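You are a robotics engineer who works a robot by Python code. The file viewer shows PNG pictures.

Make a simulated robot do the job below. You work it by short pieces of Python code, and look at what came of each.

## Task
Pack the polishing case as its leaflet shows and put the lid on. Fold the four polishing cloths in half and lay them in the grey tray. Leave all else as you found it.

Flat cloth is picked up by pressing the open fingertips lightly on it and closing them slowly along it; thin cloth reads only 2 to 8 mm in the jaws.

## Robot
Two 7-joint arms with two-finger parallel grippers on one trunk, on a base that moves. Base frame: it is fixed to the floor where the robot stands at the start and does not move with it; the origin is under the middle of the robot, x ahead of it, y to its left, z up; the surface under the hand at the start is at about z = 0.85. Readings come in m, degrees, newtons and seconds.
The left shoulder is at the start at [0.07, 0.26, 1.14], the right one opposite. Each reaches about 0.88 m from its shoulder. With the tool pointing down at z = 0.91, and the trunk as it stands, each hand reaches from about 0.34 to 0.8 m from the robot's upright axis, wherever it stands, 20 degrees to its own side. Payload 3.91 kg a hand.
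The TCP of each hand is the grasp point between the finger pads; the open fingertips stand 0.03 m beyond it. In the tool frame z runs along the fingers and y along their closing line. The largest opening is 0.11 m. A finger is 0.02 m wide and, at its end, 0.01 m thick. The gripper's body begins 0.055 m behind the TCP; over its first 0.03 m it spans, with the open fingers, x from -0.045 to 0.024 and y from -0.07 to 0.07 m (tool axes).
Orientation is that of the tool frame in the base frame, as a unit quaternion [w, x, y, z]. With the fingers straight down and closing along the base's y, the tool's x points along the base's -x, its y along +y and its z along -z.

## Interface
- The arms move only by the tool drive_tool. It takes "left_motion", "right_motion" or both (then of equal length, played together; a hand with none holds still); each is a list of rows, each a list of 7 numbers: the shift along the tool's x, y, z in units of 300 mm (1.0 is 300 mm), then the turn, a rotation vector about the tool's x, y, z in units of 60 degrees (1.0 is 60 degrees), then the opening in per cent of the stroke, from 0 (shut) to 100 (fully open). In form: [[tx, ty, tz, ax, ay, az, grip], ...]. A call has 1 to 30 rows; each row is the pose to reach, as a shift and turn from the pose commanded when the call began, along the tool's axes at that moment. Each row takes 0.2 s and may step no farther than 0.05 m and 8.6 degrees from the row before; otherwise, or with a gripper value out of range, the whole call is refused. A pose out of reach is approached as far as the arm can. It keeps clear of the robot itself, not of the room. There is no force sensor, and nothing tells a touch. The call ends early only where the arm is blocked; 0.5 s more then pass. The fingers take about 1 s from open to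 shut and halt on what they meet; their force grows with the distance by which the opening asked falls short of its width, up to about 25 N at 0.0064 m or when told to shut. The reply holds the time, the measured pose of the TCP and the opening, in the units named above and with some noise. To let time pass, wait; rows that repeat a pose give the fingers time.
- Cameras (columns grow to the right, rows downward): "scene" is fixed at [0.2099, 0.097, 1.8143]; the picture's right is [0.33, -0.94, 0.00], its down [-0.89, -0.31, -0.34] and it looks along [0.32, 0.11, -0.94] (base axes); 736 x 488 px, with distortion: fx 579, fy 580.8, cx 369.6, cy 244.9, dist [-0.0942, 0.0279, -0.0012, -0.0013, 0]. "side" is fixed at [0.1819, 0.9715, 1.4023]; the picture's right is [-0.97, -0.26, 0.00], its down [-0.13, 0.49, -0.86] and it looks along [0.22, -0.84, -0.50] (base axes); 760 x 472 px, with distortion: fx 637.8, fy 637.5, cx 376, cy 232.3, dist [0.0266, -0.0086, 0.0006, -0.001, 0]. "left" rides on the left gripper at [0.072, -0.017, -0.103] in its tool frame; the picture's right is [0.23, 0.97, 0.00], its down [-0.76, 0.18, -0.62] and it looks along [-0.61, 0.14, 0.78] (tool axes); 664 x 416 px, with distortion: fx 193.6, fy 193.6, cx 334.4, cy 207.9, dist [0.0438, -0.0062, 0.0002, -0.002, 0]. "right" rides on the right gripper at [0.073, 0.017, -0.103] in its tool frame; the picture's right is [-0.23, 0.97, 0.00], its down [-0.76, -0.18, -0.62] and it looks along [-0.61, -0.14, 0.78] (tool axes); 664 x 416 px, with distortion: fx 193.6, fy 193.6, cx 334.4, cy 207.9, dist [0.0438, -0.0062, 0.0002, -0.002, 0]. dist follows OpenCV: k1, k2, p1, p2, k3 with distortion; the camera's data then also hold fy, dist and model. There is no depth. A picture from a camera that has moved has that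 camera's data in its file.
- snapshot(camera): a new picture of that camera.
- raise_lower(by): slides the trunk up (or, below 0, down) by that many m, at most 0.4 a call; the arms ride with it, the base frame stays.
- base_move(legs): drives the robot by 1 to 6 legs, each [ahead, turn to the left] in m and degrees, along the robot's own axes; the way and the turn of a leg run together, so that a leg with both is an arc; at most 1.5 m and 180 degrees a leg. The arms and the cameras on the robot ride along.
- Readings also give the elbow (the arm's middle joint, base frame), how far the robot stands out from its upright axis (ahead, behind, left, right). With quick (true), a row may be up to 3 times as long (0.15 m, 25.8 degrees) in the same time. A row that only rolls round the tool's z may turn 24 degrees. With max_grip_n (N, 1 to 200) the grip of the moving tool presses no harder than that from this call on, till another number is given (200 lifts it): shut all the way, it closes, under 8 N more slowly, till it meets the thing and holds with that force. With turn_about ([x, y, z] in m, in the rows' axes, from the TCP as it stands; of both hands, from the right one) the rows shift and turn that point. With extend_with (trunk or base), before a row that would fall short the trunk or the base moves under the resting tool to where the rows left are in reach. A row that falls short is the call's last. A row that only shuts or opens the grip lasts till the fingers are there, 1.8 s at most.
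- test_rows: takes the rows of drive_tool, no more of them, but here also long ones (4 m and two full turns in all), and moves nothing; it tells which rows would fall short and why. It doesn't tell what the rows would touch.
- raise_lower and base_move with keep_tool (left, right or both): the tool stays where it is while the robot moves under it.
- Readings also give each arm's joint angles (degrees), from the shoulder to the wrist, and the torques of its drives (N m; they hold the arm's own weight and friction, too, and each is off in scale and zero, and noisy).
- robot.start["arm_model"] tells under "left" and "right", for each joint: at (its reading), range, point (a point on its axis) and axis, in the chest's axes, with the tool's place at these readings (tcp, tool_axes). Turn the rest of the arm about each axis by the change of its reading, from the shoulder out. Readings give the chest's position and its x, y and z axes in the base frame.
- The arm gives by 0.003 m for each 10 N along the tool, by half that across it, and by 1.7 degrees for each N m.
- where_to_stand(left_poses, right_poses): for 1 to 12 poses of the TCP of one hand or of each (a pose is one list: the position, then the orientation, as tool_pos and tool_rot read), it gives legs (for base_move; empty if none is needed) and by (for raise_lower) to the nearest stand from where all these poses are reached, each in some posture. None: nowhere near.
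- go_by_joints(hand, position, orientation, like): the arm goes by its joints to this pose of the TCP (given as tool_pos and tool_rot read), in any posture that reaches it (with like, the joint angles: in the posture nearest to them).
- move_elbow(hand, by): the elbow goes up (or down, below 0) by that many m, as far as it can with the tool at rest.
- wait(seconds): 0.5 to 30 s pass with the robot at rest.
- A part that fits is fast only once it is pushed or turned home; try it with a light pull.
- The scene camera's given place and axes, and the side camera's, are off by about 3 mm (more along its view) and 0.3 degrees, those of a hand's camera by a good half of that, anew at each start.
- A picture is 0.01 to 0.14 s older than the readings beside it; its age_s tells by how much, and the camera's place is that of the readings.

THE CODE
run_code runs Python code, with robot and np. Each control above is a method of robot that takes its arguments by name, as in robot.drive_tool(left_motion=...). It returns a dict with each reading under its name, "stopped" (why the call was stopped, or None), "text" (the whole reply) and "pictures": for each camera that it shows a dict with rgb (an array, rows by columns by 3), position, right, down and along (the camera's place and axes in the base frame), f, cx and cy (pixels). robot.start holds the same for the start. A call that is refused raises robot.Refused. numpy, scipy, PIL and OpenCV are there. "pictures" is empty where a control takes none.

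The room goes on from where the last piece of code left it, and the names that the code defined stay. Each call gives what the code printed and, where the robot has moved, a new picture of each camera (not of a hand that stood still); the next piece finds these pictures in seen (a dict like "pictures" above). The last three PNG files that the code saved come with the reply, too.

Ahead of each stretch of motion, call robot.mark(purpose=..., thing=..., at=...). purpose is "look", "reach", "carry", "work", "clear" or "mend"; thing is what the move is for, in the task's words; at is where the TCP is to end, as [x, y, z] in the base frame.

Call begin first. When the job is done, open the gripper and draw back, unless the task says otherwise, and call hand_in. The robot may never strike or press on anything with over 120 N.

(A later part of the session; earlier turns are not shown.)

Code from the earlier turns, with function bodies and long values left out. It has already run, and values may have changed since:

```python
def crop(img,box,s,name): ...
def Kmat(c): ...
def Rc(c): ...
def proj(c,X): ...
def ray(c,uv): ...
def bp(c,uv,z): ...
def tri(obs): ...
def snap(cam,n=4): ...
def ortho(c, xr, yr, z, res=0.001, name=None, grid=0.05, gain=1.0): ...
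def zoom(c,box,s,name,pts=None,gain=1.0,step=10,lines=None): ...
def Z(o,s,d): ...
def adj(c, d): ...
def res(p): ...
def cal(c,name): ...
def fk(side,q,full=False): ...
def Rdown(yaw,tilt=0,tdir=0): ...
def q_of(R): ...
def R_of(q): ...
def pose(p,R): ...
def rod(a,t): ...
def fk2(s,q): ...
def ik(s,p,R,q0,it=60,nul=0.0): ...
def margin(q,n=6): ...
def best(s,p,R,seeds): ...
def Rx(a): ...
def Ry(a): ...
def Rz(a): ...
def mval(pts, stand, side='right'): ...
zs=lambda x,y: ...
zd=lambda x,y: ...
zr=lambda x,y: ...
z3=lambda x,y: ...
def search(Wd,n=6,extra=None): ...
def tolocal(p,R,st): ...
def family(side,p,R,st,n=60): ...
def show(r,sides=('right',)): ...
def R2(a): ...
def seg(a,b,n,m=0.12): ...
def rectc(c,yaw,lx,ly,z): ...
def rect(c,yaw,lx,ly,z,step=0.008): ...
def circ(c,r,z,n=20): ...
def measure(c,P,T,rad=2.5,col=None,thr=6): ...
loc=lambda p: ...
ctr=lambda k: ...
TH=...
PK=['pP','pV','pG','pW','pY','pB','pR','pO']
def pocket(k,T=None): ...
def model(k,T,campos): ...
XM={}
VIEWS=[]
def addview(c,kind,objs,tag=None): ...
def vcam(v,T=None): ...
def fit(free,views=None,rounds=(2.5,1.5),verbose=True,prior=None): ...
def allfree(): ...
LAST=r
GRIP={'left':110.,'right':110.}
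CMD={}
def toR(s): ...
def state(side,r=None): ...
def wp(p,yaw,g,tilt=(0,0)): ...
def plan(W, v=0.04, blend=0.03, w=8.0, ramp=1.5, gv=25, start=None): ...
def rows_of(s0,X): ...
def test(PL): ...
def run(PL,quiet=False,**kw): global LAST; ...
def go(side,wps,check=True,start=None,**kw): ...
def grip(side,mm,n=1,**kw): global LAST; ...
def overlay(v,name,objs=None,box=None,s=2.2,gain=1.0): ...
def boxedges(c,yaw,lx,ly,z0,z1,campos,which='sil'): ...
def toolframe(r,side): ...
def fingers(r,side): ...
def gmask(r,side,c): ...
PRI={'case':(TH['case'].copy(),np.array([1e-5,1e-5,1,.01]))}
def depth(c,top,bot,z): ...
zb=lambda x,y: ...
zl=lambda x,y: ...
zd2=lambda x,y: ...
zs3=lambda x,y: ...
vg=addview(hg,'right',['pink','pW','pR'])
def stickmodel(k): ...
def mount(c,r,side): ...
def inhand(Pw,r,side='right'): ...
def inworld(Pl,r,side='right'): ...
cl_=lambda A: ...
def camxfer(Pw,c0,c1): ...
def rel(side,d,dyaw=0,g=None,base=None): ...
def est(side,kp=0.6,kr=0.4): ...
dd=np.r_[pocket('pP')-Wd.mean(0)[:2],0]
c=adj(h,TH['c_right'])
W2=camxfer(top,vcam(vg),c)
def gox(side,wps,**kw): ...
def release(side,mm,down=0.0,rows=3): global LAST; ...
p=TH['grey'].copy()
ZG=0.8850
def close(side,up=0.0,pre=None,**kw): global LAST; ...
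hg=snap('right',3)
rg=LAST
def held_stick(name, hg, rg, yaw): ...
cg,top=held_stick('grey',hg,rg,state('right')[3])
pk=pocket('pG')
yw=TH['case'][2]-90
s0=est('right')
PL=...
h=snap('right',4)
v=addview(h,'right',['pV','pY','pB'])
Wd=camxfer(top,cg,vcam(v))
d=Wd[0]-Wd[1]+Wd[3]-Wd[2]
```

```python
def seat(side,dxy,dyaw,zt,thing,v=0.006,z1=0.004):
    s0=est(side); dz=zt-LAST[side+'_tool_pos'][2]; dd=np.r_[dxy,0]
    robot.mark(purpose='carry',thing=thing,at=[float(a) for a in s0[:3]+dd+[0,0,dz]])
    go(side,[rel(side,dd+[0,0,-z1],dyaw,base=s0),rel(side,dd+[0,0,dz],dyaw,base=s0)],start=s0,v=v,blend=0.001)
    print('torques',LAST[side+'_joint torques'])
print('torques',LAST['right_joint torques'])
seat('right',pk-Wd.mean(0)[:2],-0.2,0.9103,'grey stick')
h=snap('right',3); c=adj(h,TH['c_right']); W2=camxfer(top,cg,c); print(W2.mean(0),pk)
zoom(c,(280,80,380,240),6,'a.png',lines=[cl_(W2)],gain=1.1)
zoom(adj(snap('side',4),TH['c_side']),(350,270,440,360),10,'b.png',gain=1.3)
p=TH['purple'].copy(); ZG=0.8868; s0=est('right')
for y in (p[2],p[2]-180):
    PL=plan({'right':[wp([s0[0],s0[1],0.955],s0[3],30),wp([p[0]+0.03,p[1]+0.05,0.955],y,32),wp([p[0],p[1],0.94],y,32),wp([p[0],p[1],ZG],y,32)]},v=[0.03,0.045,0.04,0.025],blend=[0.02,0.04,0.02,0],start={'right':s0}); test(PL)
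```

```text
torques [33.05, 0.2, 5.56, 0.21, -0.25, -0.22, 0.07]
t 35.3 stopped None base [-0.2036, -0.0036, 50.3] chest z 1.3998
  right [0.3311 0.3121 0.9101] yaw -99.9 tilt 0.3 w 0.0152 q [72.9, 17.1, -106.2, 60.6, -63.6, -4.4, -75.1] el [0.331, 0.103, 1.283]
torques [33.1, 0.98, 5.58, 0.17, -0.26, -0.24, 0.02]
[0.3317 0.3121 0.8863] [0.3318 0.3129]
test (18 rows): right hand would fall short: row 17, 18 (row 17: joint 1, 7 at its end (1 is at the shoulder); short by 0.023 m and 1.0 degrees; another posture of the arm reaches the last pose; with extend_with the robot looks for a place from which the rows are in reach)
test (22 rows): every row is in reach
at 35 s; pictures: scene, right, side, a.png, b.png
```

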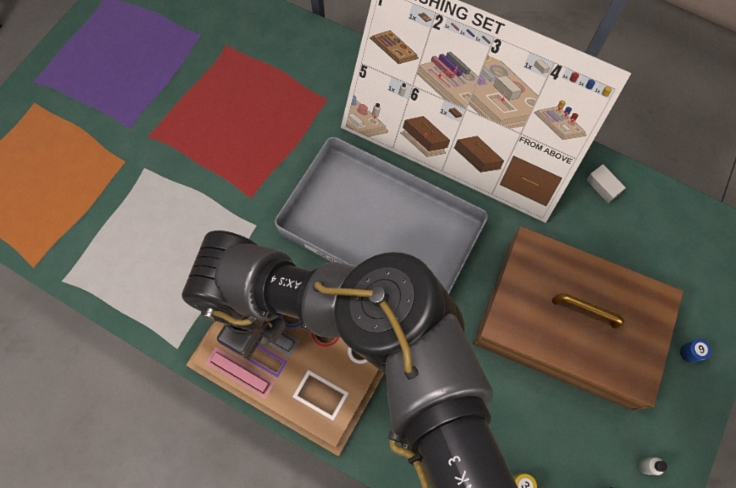

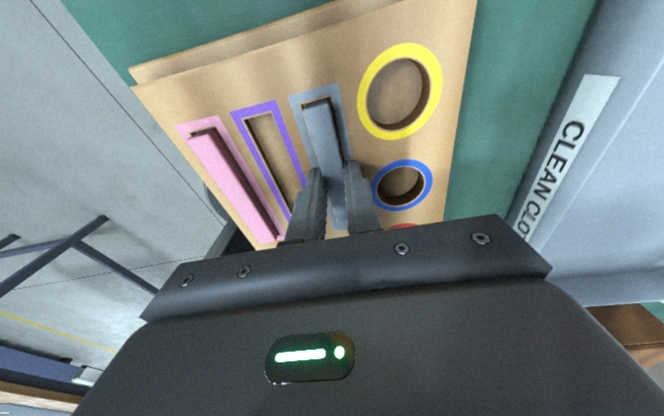

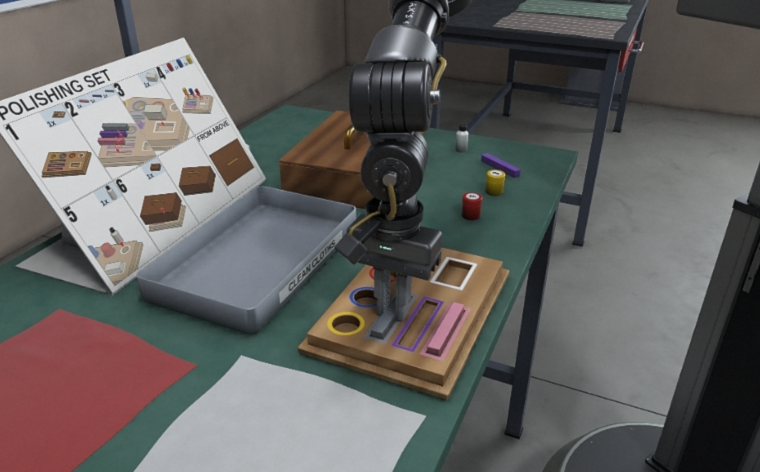

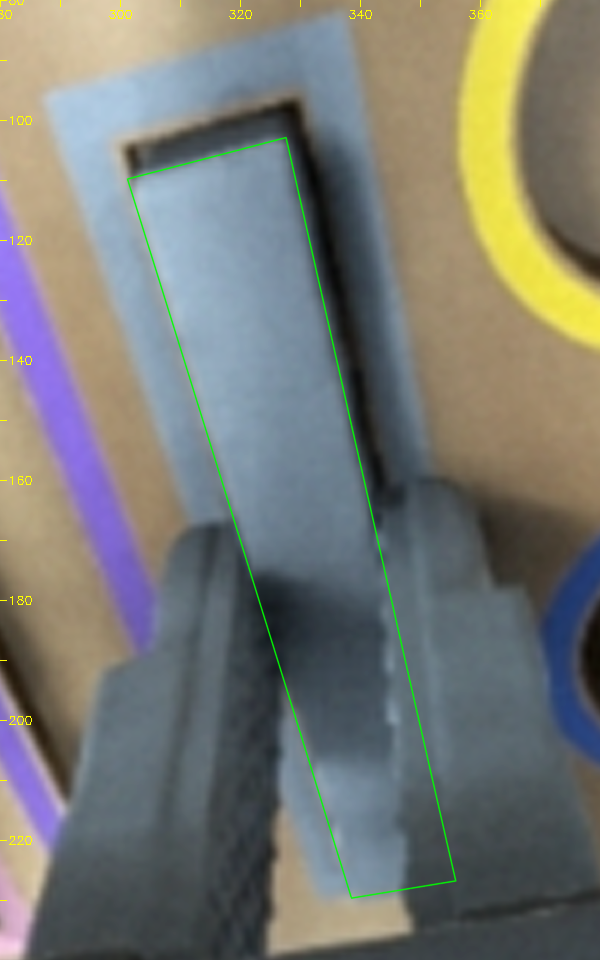

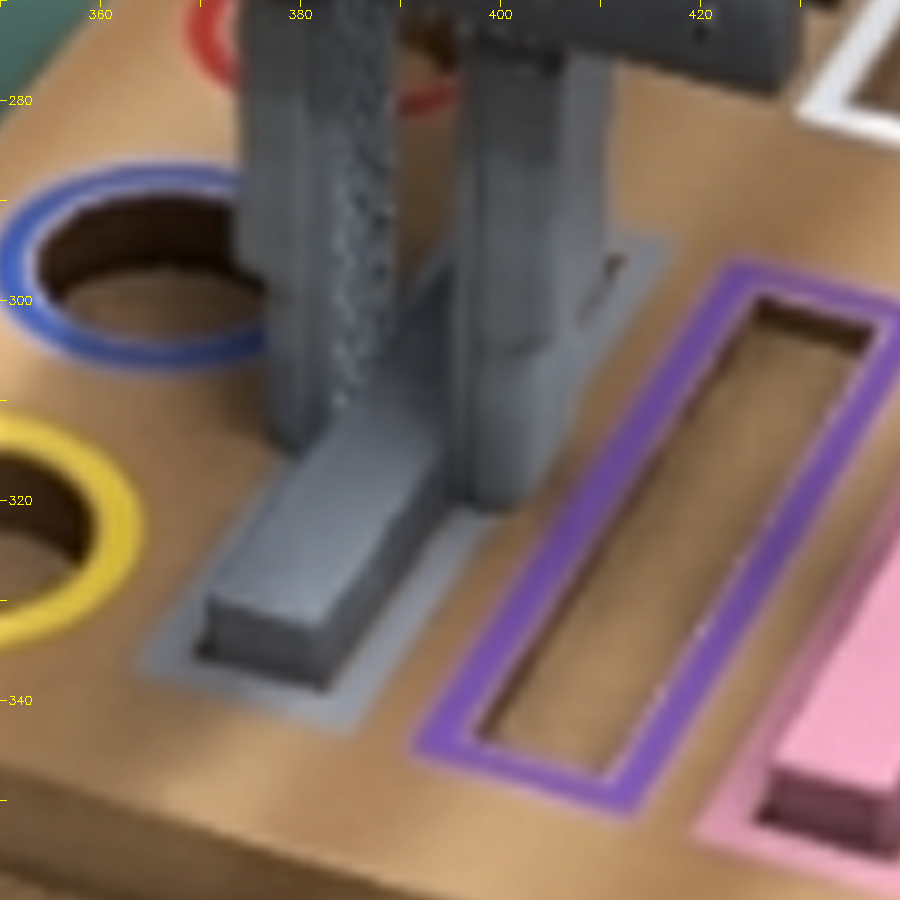

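```python
s0=est('right')
robot.mark(purpose='clear',thing='grey stick',at=[s0[0],s0[1],0.955])
release('right',28)
s0=est('right'); y=p[2]-180
PL=plan({'right':[wp([s0[0],s0[1],0.955],s0[3],30),wp([p[0]+0.01,p[1]+0.05,0.955],y+8,32),wp([p[0],p[1],0.935],y,32),wp([p[0],p[1],ZG],y,32)]},v=[0.03,0.045,0.04,0.025],blend=[0.02,0.04,0.015,0],start={'right':s0})
if 'every row' in test(PL):
    robot.mark(purpose='reach',thing='purple stick',at=[p[0],p[1],ZG]); run(PL)
h=snap('right',3); v=addview(h,'right',['purple','yel','red']); v['mask']=gmask(LAST,'right',vcam(v))
overlay(v,'a.png',s=2.2)
```

```text
t 36.0 stopped None base [-0.2036, -0.0036, 50.3] chest z 1.3998
  right [0.3315 0.3123 0.91  ] yaw -100.0 tilt 0.2 w 0.0282 q [72.9, 17.0, -106.2, 60.1, -63.7, -4.0, -75.3] el [0.33, 0.104, 1.282]
test (20 rows): every row is in reach
t 40.5 stopped None base [-0.2036, -0.0036, 50.3] chest z 1.3996
  right [ 0.2395 -0.2621  0.8861] yaw 138.3 tilt 0.0 w 0.031 q [36.4, 88.1, -124.5, 119.0, -2.3, -30.4, 4.0] el [0.337, -0.349, 1.359]
at 40 s; pictures: scene, right, side, a.png
```

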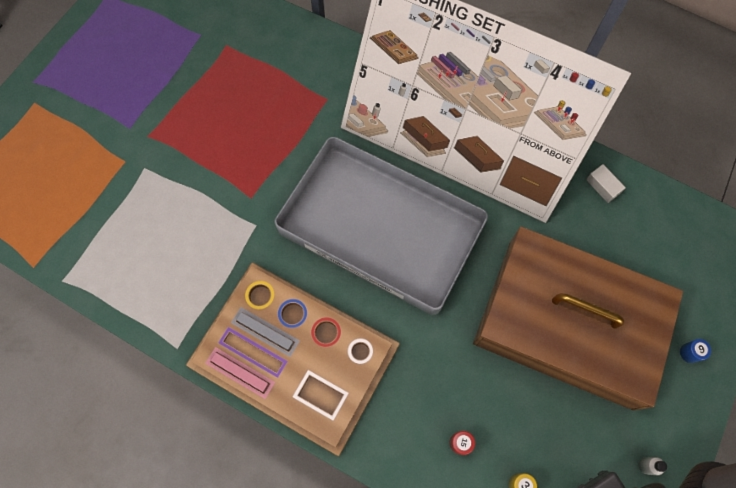

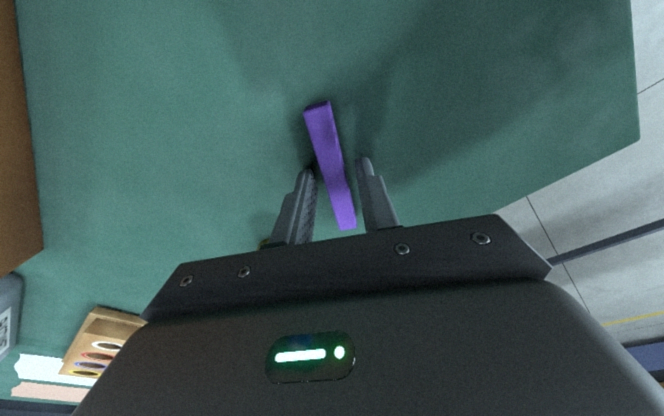

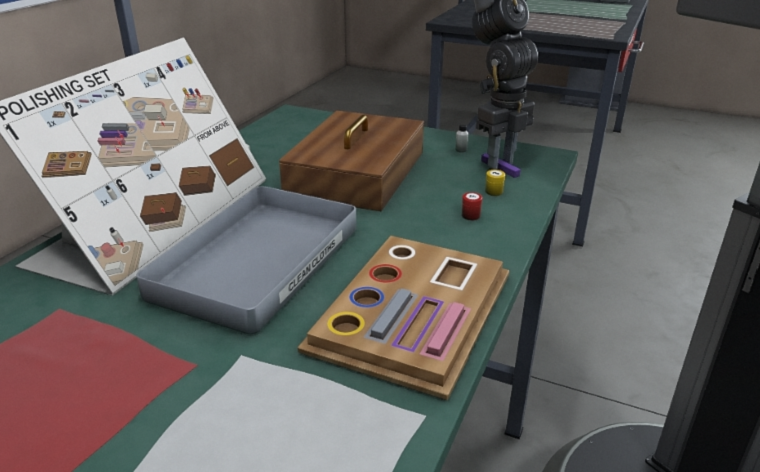

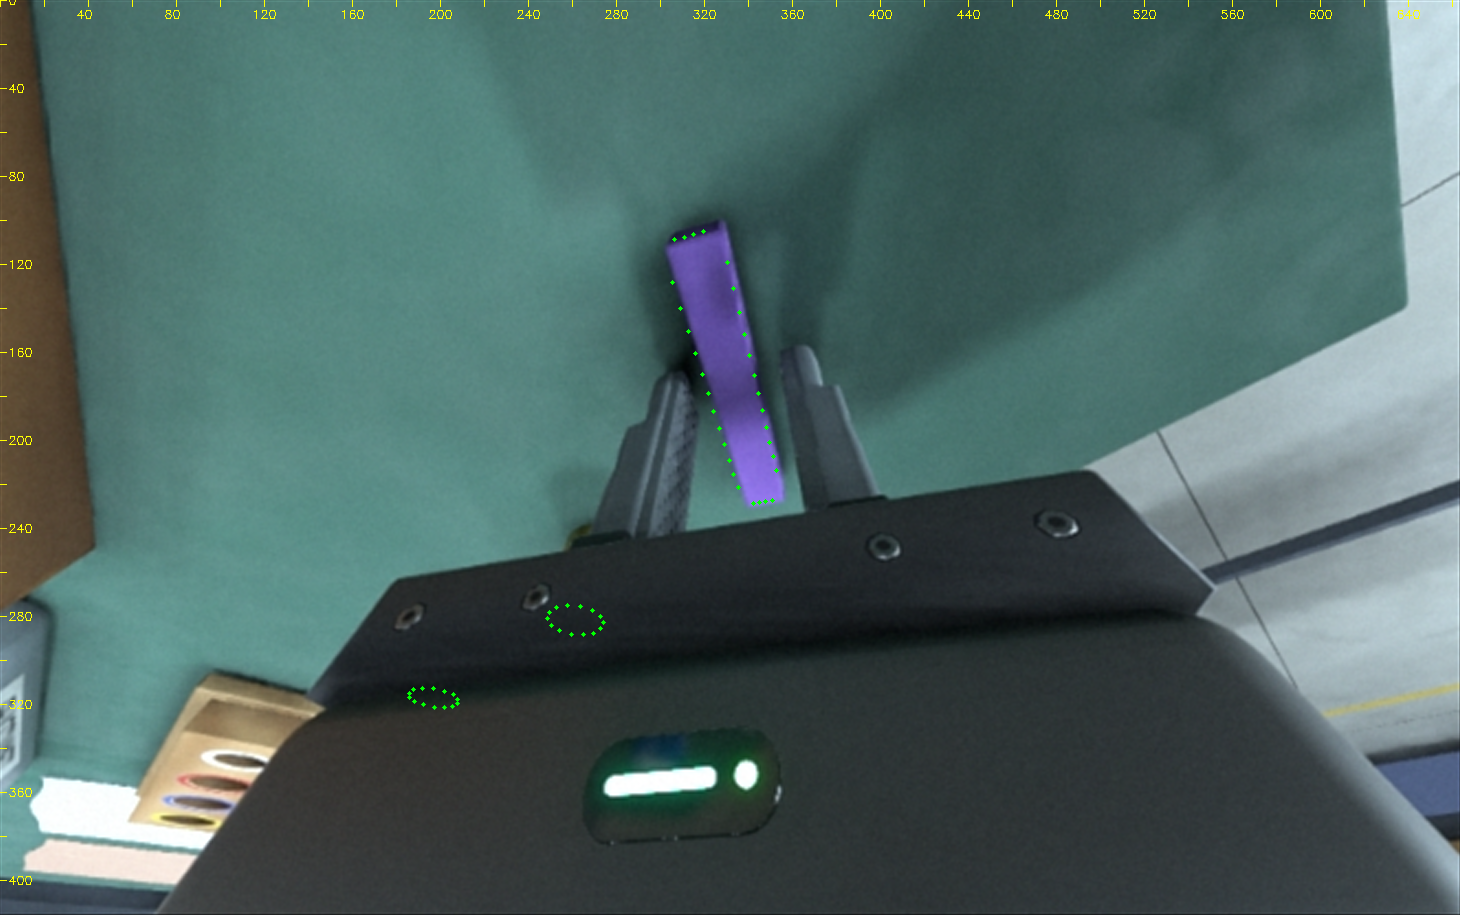

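```python
S2={k:snap(k,8) for k in ['scene','side']}
v['objs']=['purple']
fit(['purple',v['id']],views=[v,VIEWS[2],VIEWS[4],VIEWS[5]],rounds=(2.5,1.5))
close('right')
hg=snap('right',3); rg=LAST
cg,top=held_stick('purple',hg,rg,state('right')[3])
pk=pocket('pV'); yw=TH['case'][2]-270; s0=est('right'); print(s0)
PL=plan({'right':[wp([s0[0],s0[1],0.955],s0[3],0),wp([*pk,0.955],yw,0),wp([*pk,0.926],yw,0)]},v=[0.03,0.045,0.015],blend=[0.02,0.015,0],start={'right':s0})
if 0.010<LAST['right_width']<0.018 and 'every row' in test(PL):
    robot.mark(purpose='carry',thing='purple stick',at=[*pk,0.9105]); run(PL)
h=snap('right',4); v=addview(h,'right',['pW','pR','pY','pB','pO']); v['mask']=gmask(LAST,'right',vcam(v))
fit([v['id']],views=[v],rounds=(2.5,1.5))
Wd=camxfer(top,cg,vcam(v)); d=Wd[0]-Wd[1]+Wd[3]-Wd[2]; print(Wd.mean(0),pk,'yaw',np.degrees(np.arctan2(d[1],d[0])))
zoom(vcam(v),(270,60,420,240),6,'a.png',lines=[cl_(Wd),cl_(rectc(pk,TH['case'][2],0.0178,0.1033,TH['case'][3]))],gain=1.1)
```

```text
v11 right purple:30/0.23
v2 side pP:32/0.04 pV:32/0.11 pG:32/0.20 pW:28/0.06 pY:20/0.16 pB:20/0.08 pR:20/0.11 pO:20/0.07 pink:28/0.10 grey:32/0.14 purple:31/0.16 red:14/0.16 yel:14/0.47
v4 right pV:32/0.20 pG:32/0.14 pW:28/0.08 pY:20/0.17 pB:20/0.09 pR:20/0.12 pO:20/0.16 pink:32/0.14 grey:28/0.22 purple:16/0.09 red:14/0.05 yel:14/0.10
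v5 right pP:17/0.03 pV:32/0.21 pG:32/0.17 pW:28/0.17 pY:20/0.25 pB:20/0.09 pR:20/0.10 pO:20/0.08 pink:32/0.15 grey:32/0.17 purple:16/0.07 red:14/0.07 yel:14/0.04
purple [  0.2399  -0.2618 -41.4474] sd [0.0002 0.0002 0.1431]
v11 [-1.1 -0.3  0.4] [ 0.02 -0.07 -0.01]
t 41.0 stopped None base [-0.2036, -0.0036, 50.3] chest z 1.3996
  right [ 0.2395 -0.2622  0.8859] yaw 138.3 tilt 0.0 w 0.0152 q [36.4, 88.1, -124.5, 119.0, -2.1, -30.5, 4.0] el [0.337, -0.349, 1.358]
[   0.2397   -0.2621    0.8863 -221.6043    0.        0.        0.    ]
test (19 rows): every row is in reach
t 45.3 stopped None base [-0.2036, -0.0036, 50.3] chest z 1.4004
  right [0.2936 0.3197 0.9267] yaw 80.5 tilt 0.2 w 0.0152 q [72.0, 16.7, -100.2, 66.6, -69.0, -9.6, 109.3] el [0.328, 0.105, 1.28]
v12 right pR:19/0.16 pY:15/0.25 pB:20/0.08
v12 [-0.8  0.4  0.3] [-0.01  0.   -0.04]
[0.2948 0.32   0.903 ] [0.2944 0.3191] yaw 80.48775454631358
at 45 s; pictures: scene, right, side, a.png
```

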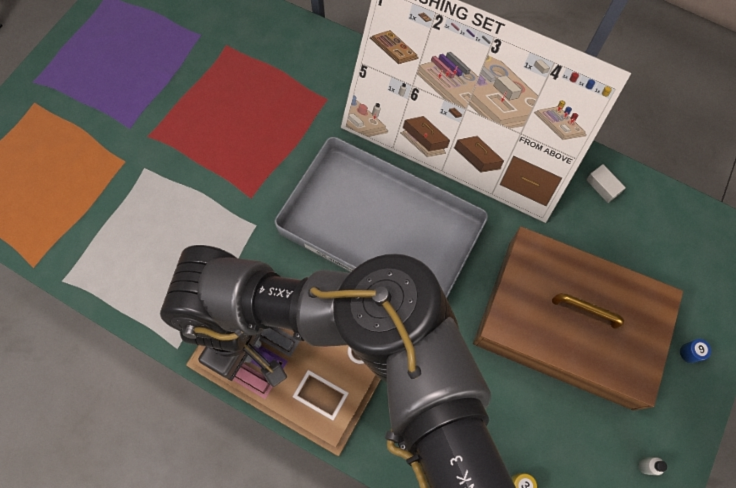

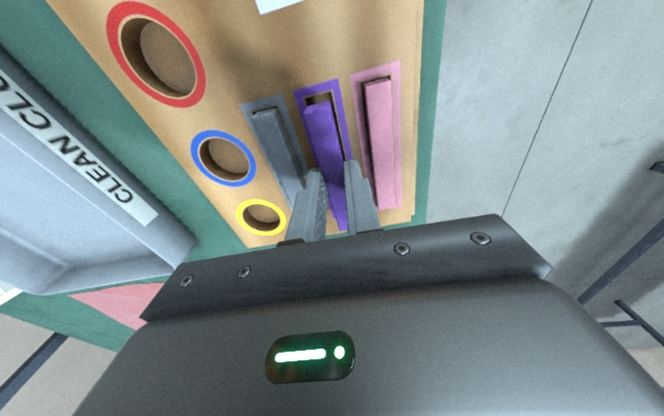

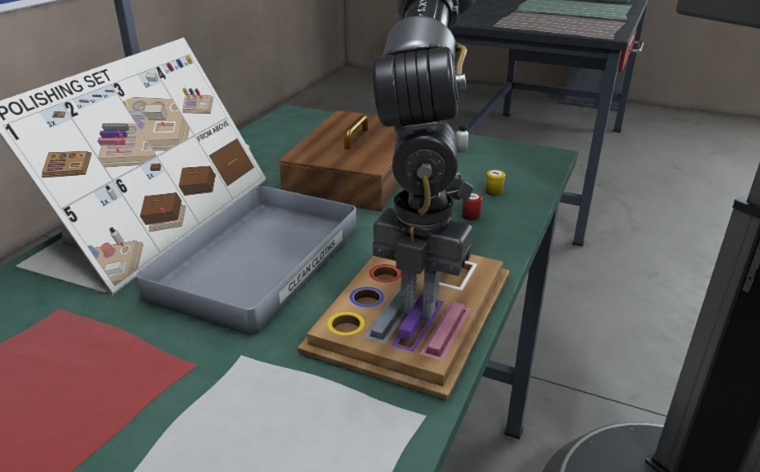

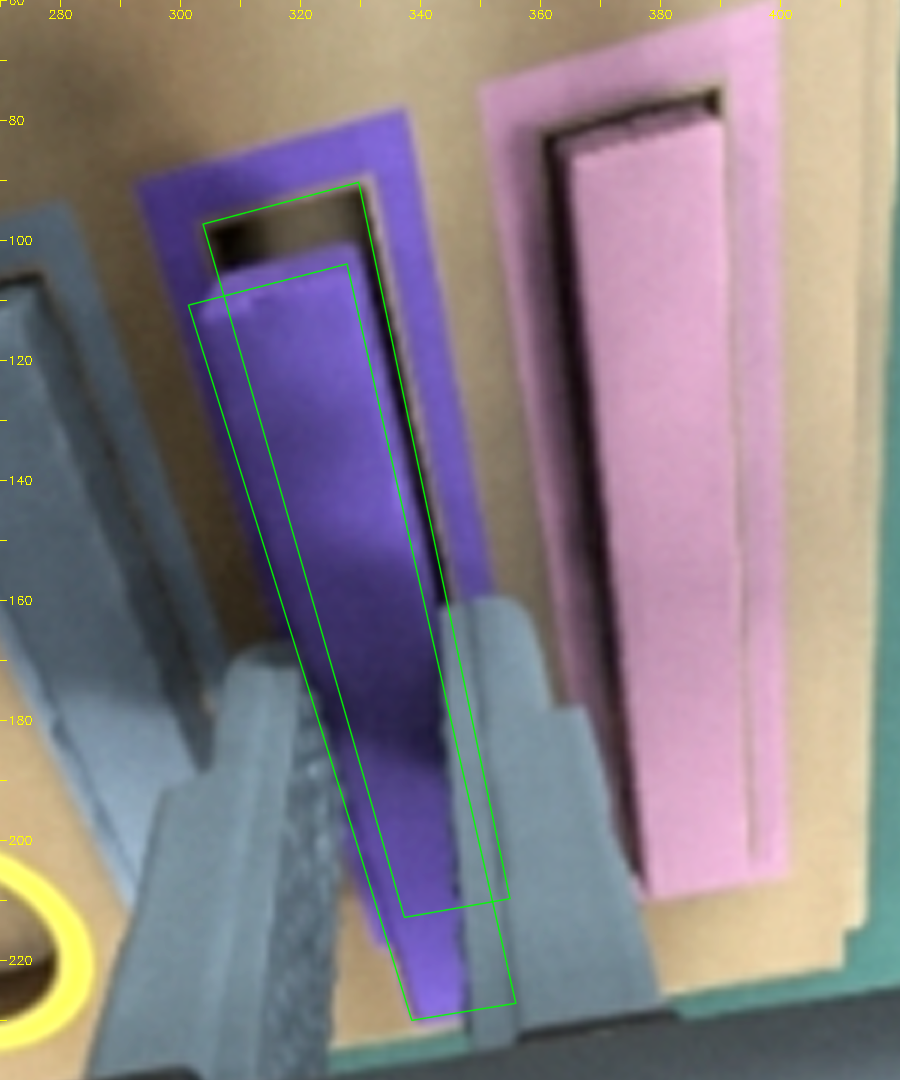

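```python
seat('right',np.array([-0.0006,-0.0011]),-0.15,0.9101,'purple stick')
zoom(adj(snap('side',4),TH['c_side']),(370,280,470,370),10,'b.png',gain=1.3)
# refine the block and cameras
s2=addview(S2['scene'],'scene',['pV','pW','pY','pB','pR','pO','red','block','blue'])
TH['block']=np.array([0.7955,-0.170,55.5]); TH['bdim']=np.array([0.060,0.033,0.872]); TH['blue']=bp(adj(S2['scene'],TH['c_scene']),(699.5,350),0.888)[:2]
XM['block']=lambda T,cp: boxedges(T['block'][:2],T['block'][2],*T['bdim'][:2],T['bdim'][2]-0.025,T['bdim'][2],cp)
VIEWS[10]['objs']=['pV','pY','pB']
fit(allfree()+['case','lay','pink','grey','purple','sdim','red','yel','pdim','block','bdim','blue'],rounds=(3,1.5),prior={**PRI,'bdim':(TH['bdim'].copy(),np.array([1,1,1e-4]))},verbose=False)
for k in ['c_scene','c_side','c_right','c_left','case','sdim','pdim','block','bdim','blue','red','yel']: print(k,TH[k])
for k in PK: print(k,pocket(k))
overlay(s2,'a.png',box=(560,140,736,400),s=4)
def arc(st,d,a):
    h=np.radians(st[2]); t=np.radians(a); ch=d*(np.sinc(t/2/np.pi)); return np.array([st[0]+ch*np.cos(h+t/2),st[1]+ch*np.sin(h+t/2),st[2]+a,st[3]])
st=np.array([-0.2025,-0.001,50.2,1.40])
for d,a in [(0.3,-20),(0.3,-30),(0.34,-30),(0.34,-40),(0.36,-35),(0.38,-40),(0.3,-40)]:
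    s=arc(st,d,a); print(d,a,s.round(3),mval(np.array([(0.79,-0.177,0.892),(0.75,-0.2,1.0),(0.5,0.0,1.0),(0.267,0.192,0.915),(0.267,0.192,0.95)]),s).round())
```

```text
t 46.8 stopped None base [-0.2036, -0.0036, 50.3] chest z 1.399
  right [0.2934 0.3183 0.9104] yaw 80.5 tilt 0.2 w 0.0152 q [71.5, 15.9, -102.9, 65.0, -66.2, -8.5, 108.9] el [0.324, 0.108, 1.274]
torques [31.67, 0.87, 5.93, 0.7, -0.36, -0.17, 0.03]
c_scene [ 0.0019  0.0017  0.0032 -0.0027  0.0066  0.0006]
c_side [ 0.0009  0.0019  0.0004 -0.0024  0.0024 -0.0007]
c_right [ 0.     -0.0018  0.0042 -0.0021 -0.0022 -0.0003]
c_left [ 0.0002 -0.0009  0.0016  0.0006 -0.001  -0.0022]
case [ 0.31    0.263  -9.6872  0.8782]
sdim [0.0998 0.0157 0.8626]
pdim [0.0113 0.8881]
block [ 0.7947 -0.1694 56.7038]
bdim [0.0601 0.0342 0.872 ]
blue [ 0.5357 -0.3766]
red [ 0.2713 -0.0415]
yel [ 0.2406 -0.1486]
pP [0.2568 0.3255]
pV [0.2942 0.319 ]
pG [0.3316 0.3128]
pW [0.2675 0.1918]
pY [0.3858 0.3451]
pB [0.3751 0.2821]
pR [0.3644 0.219 ]
pO [0.3536 0.1558]
0.3 -20 [ 0.025  0.192 30.2    1.4  ] [28. 26. 16. 13.  9.]
0.3 -30 [ 0.04  0.17 20.2   1.4 ] [22. 23. 20. 13. 12.]
0.34 -30 [ 0.072  0.193 20.2    1.4  ] [34. 24. 15. 10.  5.]
0.34 -40 [ 0.085  0.167 10.2    1.4  ] [29. 24. 20.  6.  2.]
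0.36 -35 [ 0.096  0.19  15.2    1.4  ] [34. 24. 14.  4. -0.]
0.38 -40 [ 0.119  0.186 10.2    1.4  ] [32. 24. 15.  0. -1.]
0.3 -40 [ 0.052  0.147 10.2    1.4  ] [ 8. 22. 23.  9.  7.]
at 47 s; pictures: scene, right, side, b.png, a.png
```

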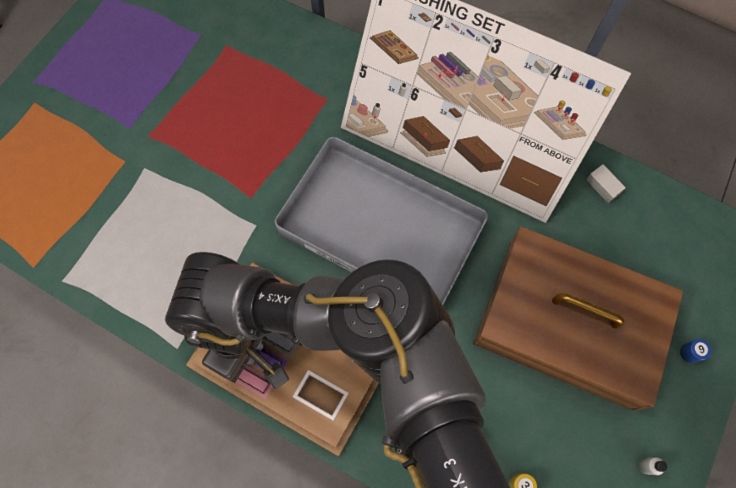

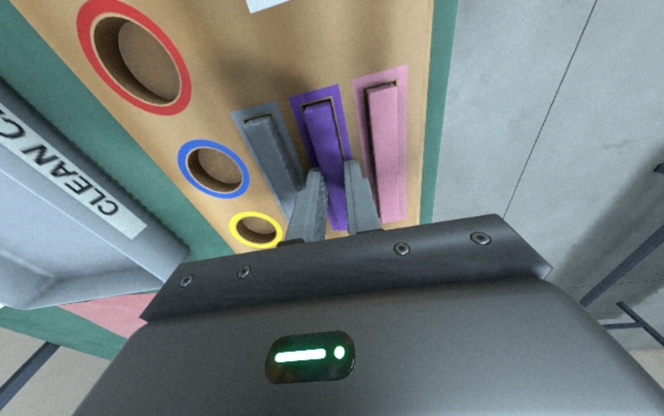

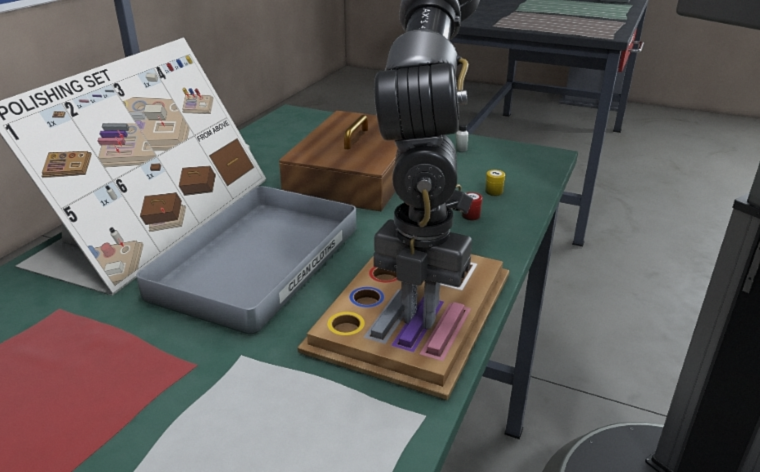

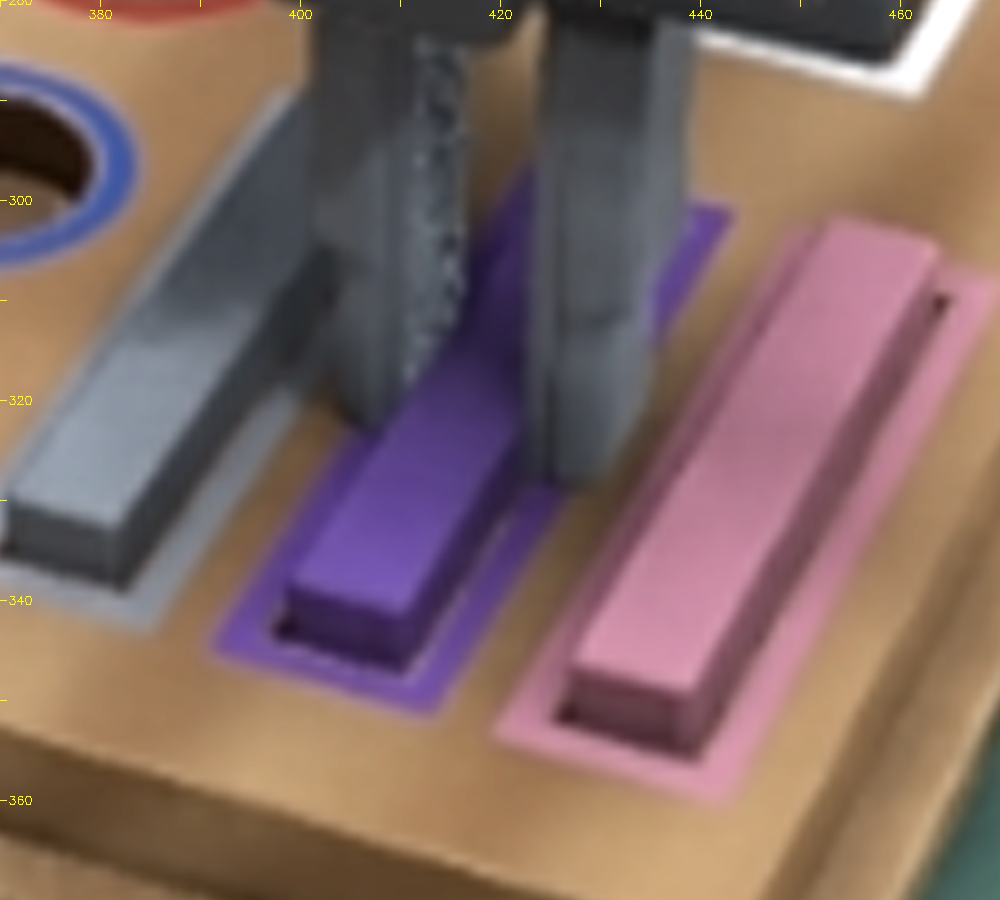

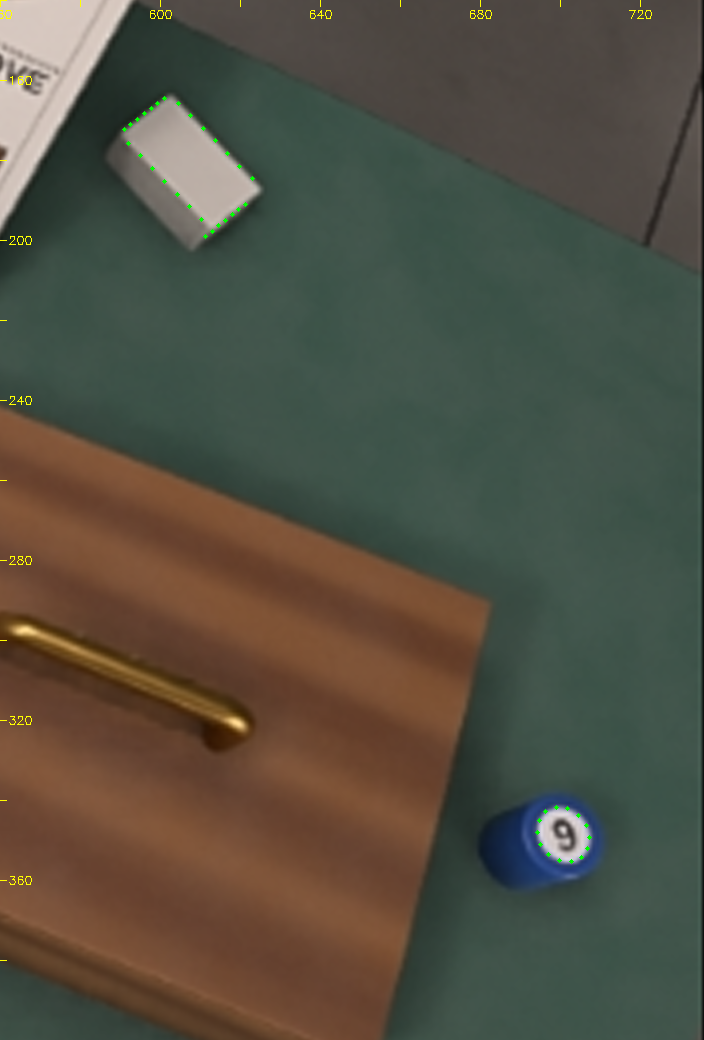

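```python
def tl(t,h): return t*np.array([np.sin(np.radians(h)),-np.cos(np.radians(h))])
s0=est('right')
robot.mark(purpose='clear',thing='purple stick',at=[s0[0],s0[1],0.96])
release('right',26)
s0=est('right'); b=TH['block'].copy()
PL=plan({'right':[wp([s0[0],s0[1],0.965],s0[3],26),wp([0.42,0.14,1.02],s0[3],45),wp([0.52,-0.03,1.02],b[2]+25-360,56,tl(6,b[2]+25))]},v=[0.03,0.045,0.045],blend=[0.025,0.06,0],start={'right':s0})
if 'every row' in test(PL):
    robot.mark(purpose='reach',thing='white block',at=[b[0],b[1],0.893]); run(PL)
    LAST=robot.base_move(legs=[[0.31,-25]]); CMD.clear(); show(LAST,('right','left'))
```

```text
t 47.6 stopped None base [-0.2036, -0.0036, 50.3] chest z 1.3989
  right [0.2935 0.3183 0.9101] yaw 80.0 tilt 0.3 w 0.0262 q [71.4, 15.9, -102.7, 64.9, -66.3, -8.6, 109.3] el [0.324, 0.108, 1.274]
test (13 rows): every row is in reach
t 50.9 stopped None base [-0.2036, -0.0036, 50.3] chest z 1.3992
  right [ 0.5199 -0.0299  1.0198] yaw 81.7 tilt 6.0 w 0.0561 q [82.0, 74.1, -104.2, 89.1, -62.2, -0.4, 73.3] el [0.399, -0.242, 1.373]
t 53.4 stopped None base [0.04, 0.1849, 24.5] chest z 1.3992
  right [ 0.679  -0.1576  1.0185] yaw 55.7 tilt 5.8 w 0.0561 q [82.0, 74.0, -104.1, 88.7, -62.4, 0.0, 73.1] el [0.476, -0.294, 1.373]
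  left [0.1778 0.7676 1.2728] yaw 24.2 tilt 0.4 w 0.11 q [-12.1, 128.0, 7.2, 126.0, -61.1, 24.7, 138.9] el [-0.053, 0.752, 1.624]
at 53 s; pictures: scene, right, left, side
```

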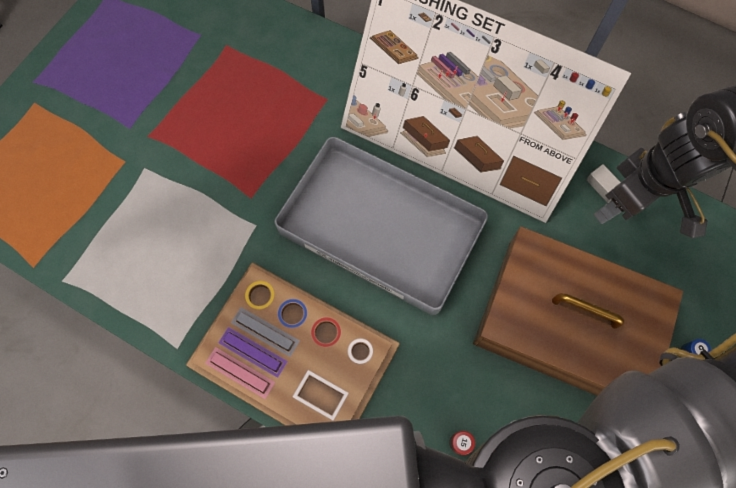

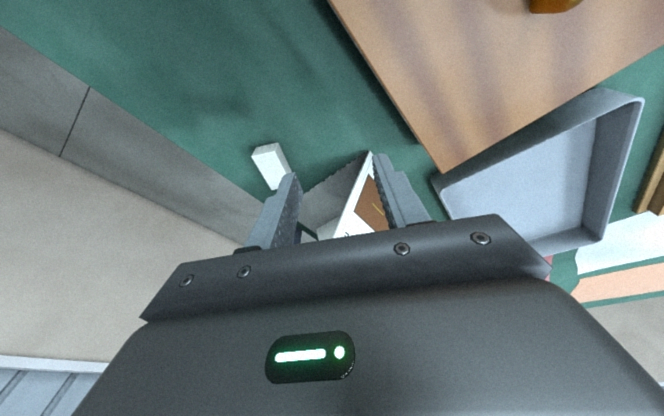

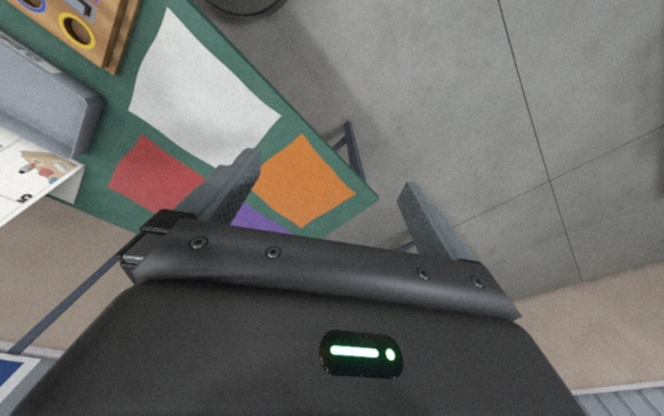

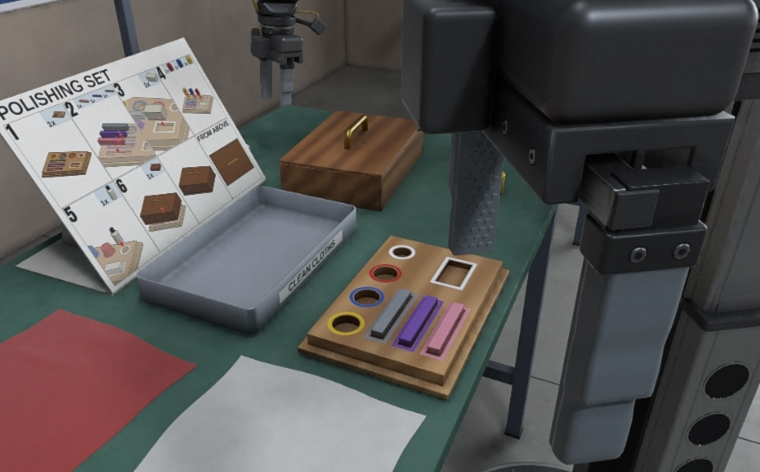

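```python
L3=snap('left',4); rL3=LAST
h=snap('right',3); v=addview(h,'right',['block']); v['mask']=gmask(LAST,'right',vcam(v))
overlay(v,'b.png',box=(220,110,400,250),s=5)
l=R2(b[2])@[1,0]; T10=tl(10,b[2])
PL=plan({'right':[wp([*(b[:2]-0.025*l),0.96],b[2],56,T10),wp([*(b[:2]-0.009*l),0.922],b[2],56,T10)]},v=[0.035,0.02],blend=0.025)
if 'every row' in test(PL): run(PL)
h=snap('right',4); v=addview(h,'right',['block']); v['mask']=gmask(LAST,'right',vcam(v)); v['rs']=1.5
overlay(v,'a.png',box=(220,60,460,260),s=5)
```

```text
test (7 rows): every row is in reach
t 55.3 stopped None base [0.0399, 0.1848, 24.5] chest z 1.3992
  right [ 0.7882 -0.1766  0.9236] yaw 56.9 tilt 10.0 w 0.0561 q [68.4, 49.6, -109.1, 33.5, -48.4, 26.3, 53.2] el [0.544, -0.169, 1.291]
at 55 s; pictures: scene, right, side, b.png, a.png
```

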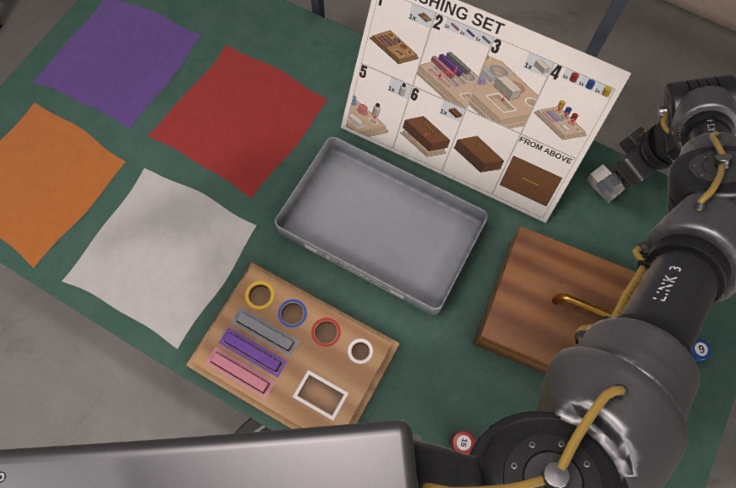

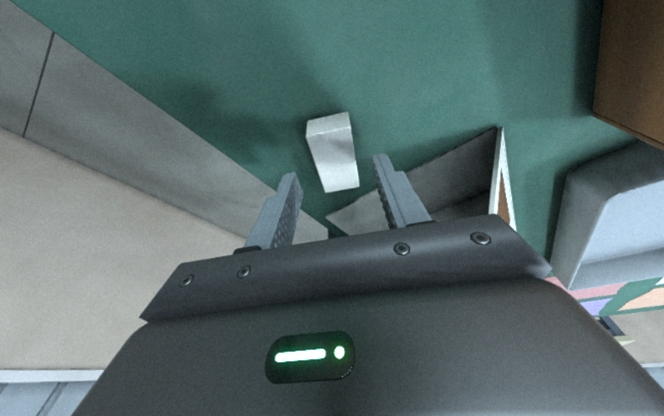

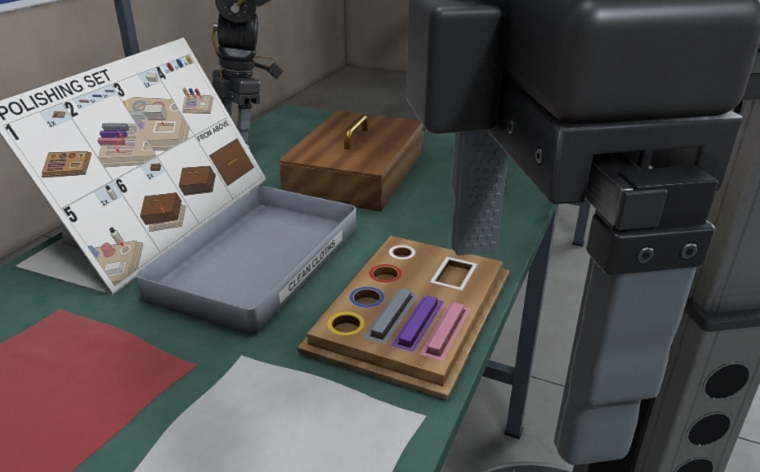

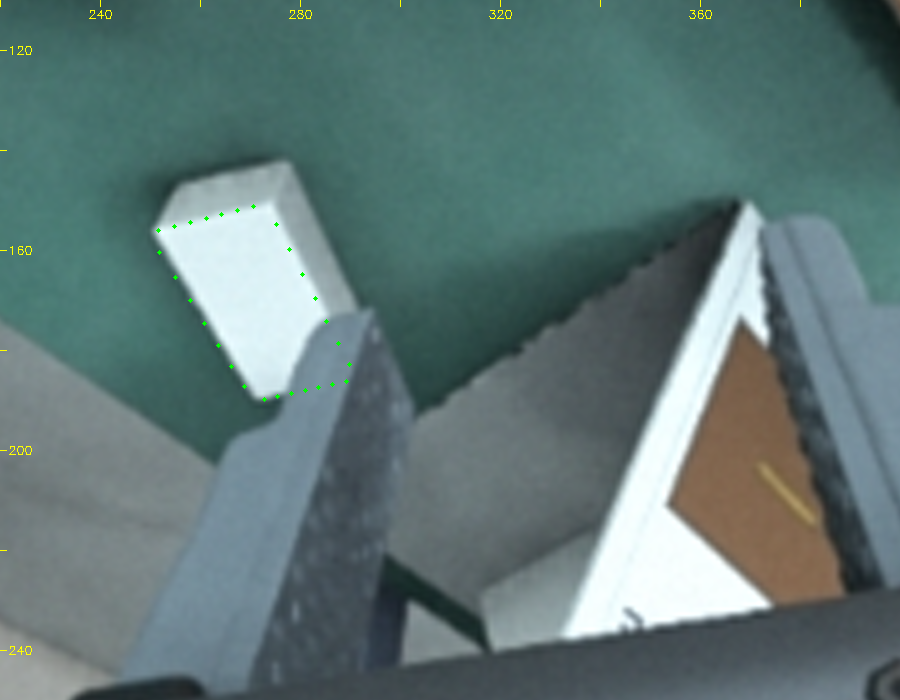

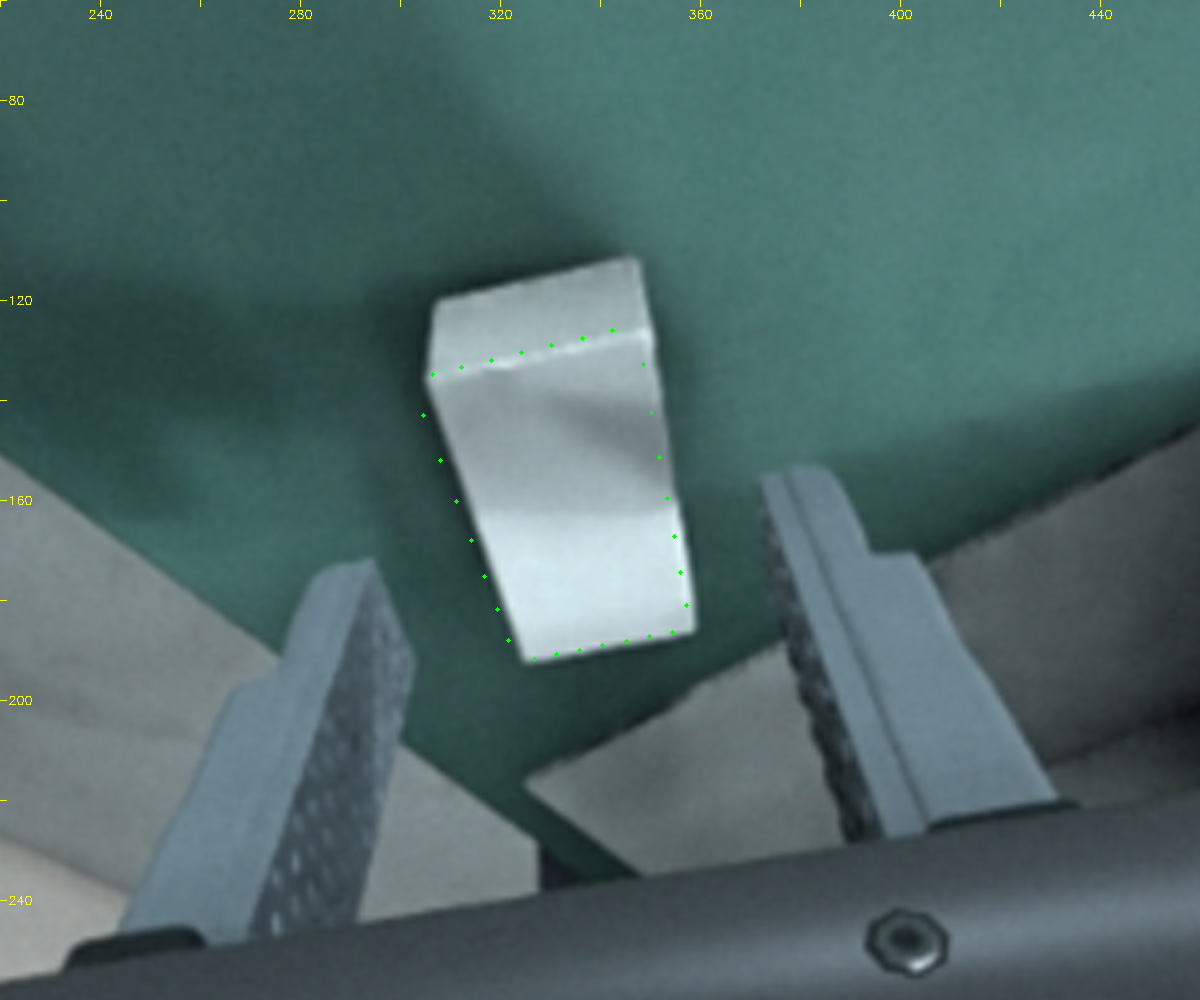

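```python
fit(['block','bdim',v['id'],VIEWS[-2]['id']],views=[v,VIEWS[-2],s2],rounds=(3,1.5))
c=vcam(v); zz=lambda x,y:(220+x/5,60+y/5)
print(depth(c,zz(427,377),zz(436,300),TH['bdim'][2]),depth(c,zz(654,332),zz(638,256),TH['bdim'][2]))
b=TH['block'].copy(); l=R2(b[2])@[1,0]; T10=tl(10,b[2]); tgt=wp([*(b[:2]-0.005*l),0.8935],b[2],50,T10)
s0=est('right',1.0,0.4)
PL=plan({'right':[tgt]},v=0.015,start={'right':s0})
if 'every row' in test(PL):
    robot.mark(purpose='reach',thing='white block',at=list(tgt[:3])); run(PL); close('right')
hg=snap('right',3); rg=LAST; vg=addview(hg,'right',['blockG']); vg['mask']=gmask(LAST,'right',vcam(vg)); vg['rs']=1.5
TH['blockG']=TH['block'].copy()
XM['blockG']=lambda T,cp: boxedges(T['blockG'][:2],T['blockG'][2],*T['bdim'][:2],T['bdim'][2]-0.025,T['bdim'][2],cp)
top=rectc(TH['blockG'][:2],TH['blockG'][2],*TH['bdim']); cg=vcam(vg)
zoom(cg,(270,90,400,250),7,'a.png',lines=[cl_(top)])
```

```text
v15 right block:22/0.07
v14 right block:15/0.08
v13 scene pV:32/0.10 pW:28/0.11 pY:20/0.09 pB:20/0.06 pR:20/0.11 pO:20/0.15 red:14/0.06 block:28/0.16 blue:14/0.05
block [ 0.7935 -0.1689 56.0686] sd [0.0004 0.0002 0.2809]
bdim [0.0598 0.0338 0.8734] sd [0.0004 0.0002 0.0006]
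v15 [-0.5  0.2 -0.2] [-0.01 -0.03 -0.01]
v14 [-0.2  0.6  0.1] [-0.07 -0.01 -0.03]
(array([ 0.7903, -0.203 ,  0.8734]), np.float64(0.0249), np.float64(0.1)) (array([ 0.7629, -0.1834,  0.8734]), np.float64(0.0256), np.float64(0.18))
test (4 rows): every row is in reach
t 57.2 stopped None base [0.0399, 0.1848, 24.5] chest z 1.3991
  right [ 0.7908 -0.1735  0.8936] yaw 56.0 tilt 10.3 w 0.0502 q [64.3, 43.8, -114.6, 23.6, -41.9, 33.7, 57.3] el [0.545, -0.138, 1.261]
t 57.8 stopped None base [0.0401, 0.1849, 24.5] chest z 1.3991
  right [ 0.7911 -0.1735  0.8933] yaw 55.9 tilt 10.3 w 0.033 q [64.2, 43.5, -115.0, 23.1, -41.7, 34.3, 57.5] el [0.545, -0.137, 1.259]
at 58 s; pictures: scene, right, side, a.png
```

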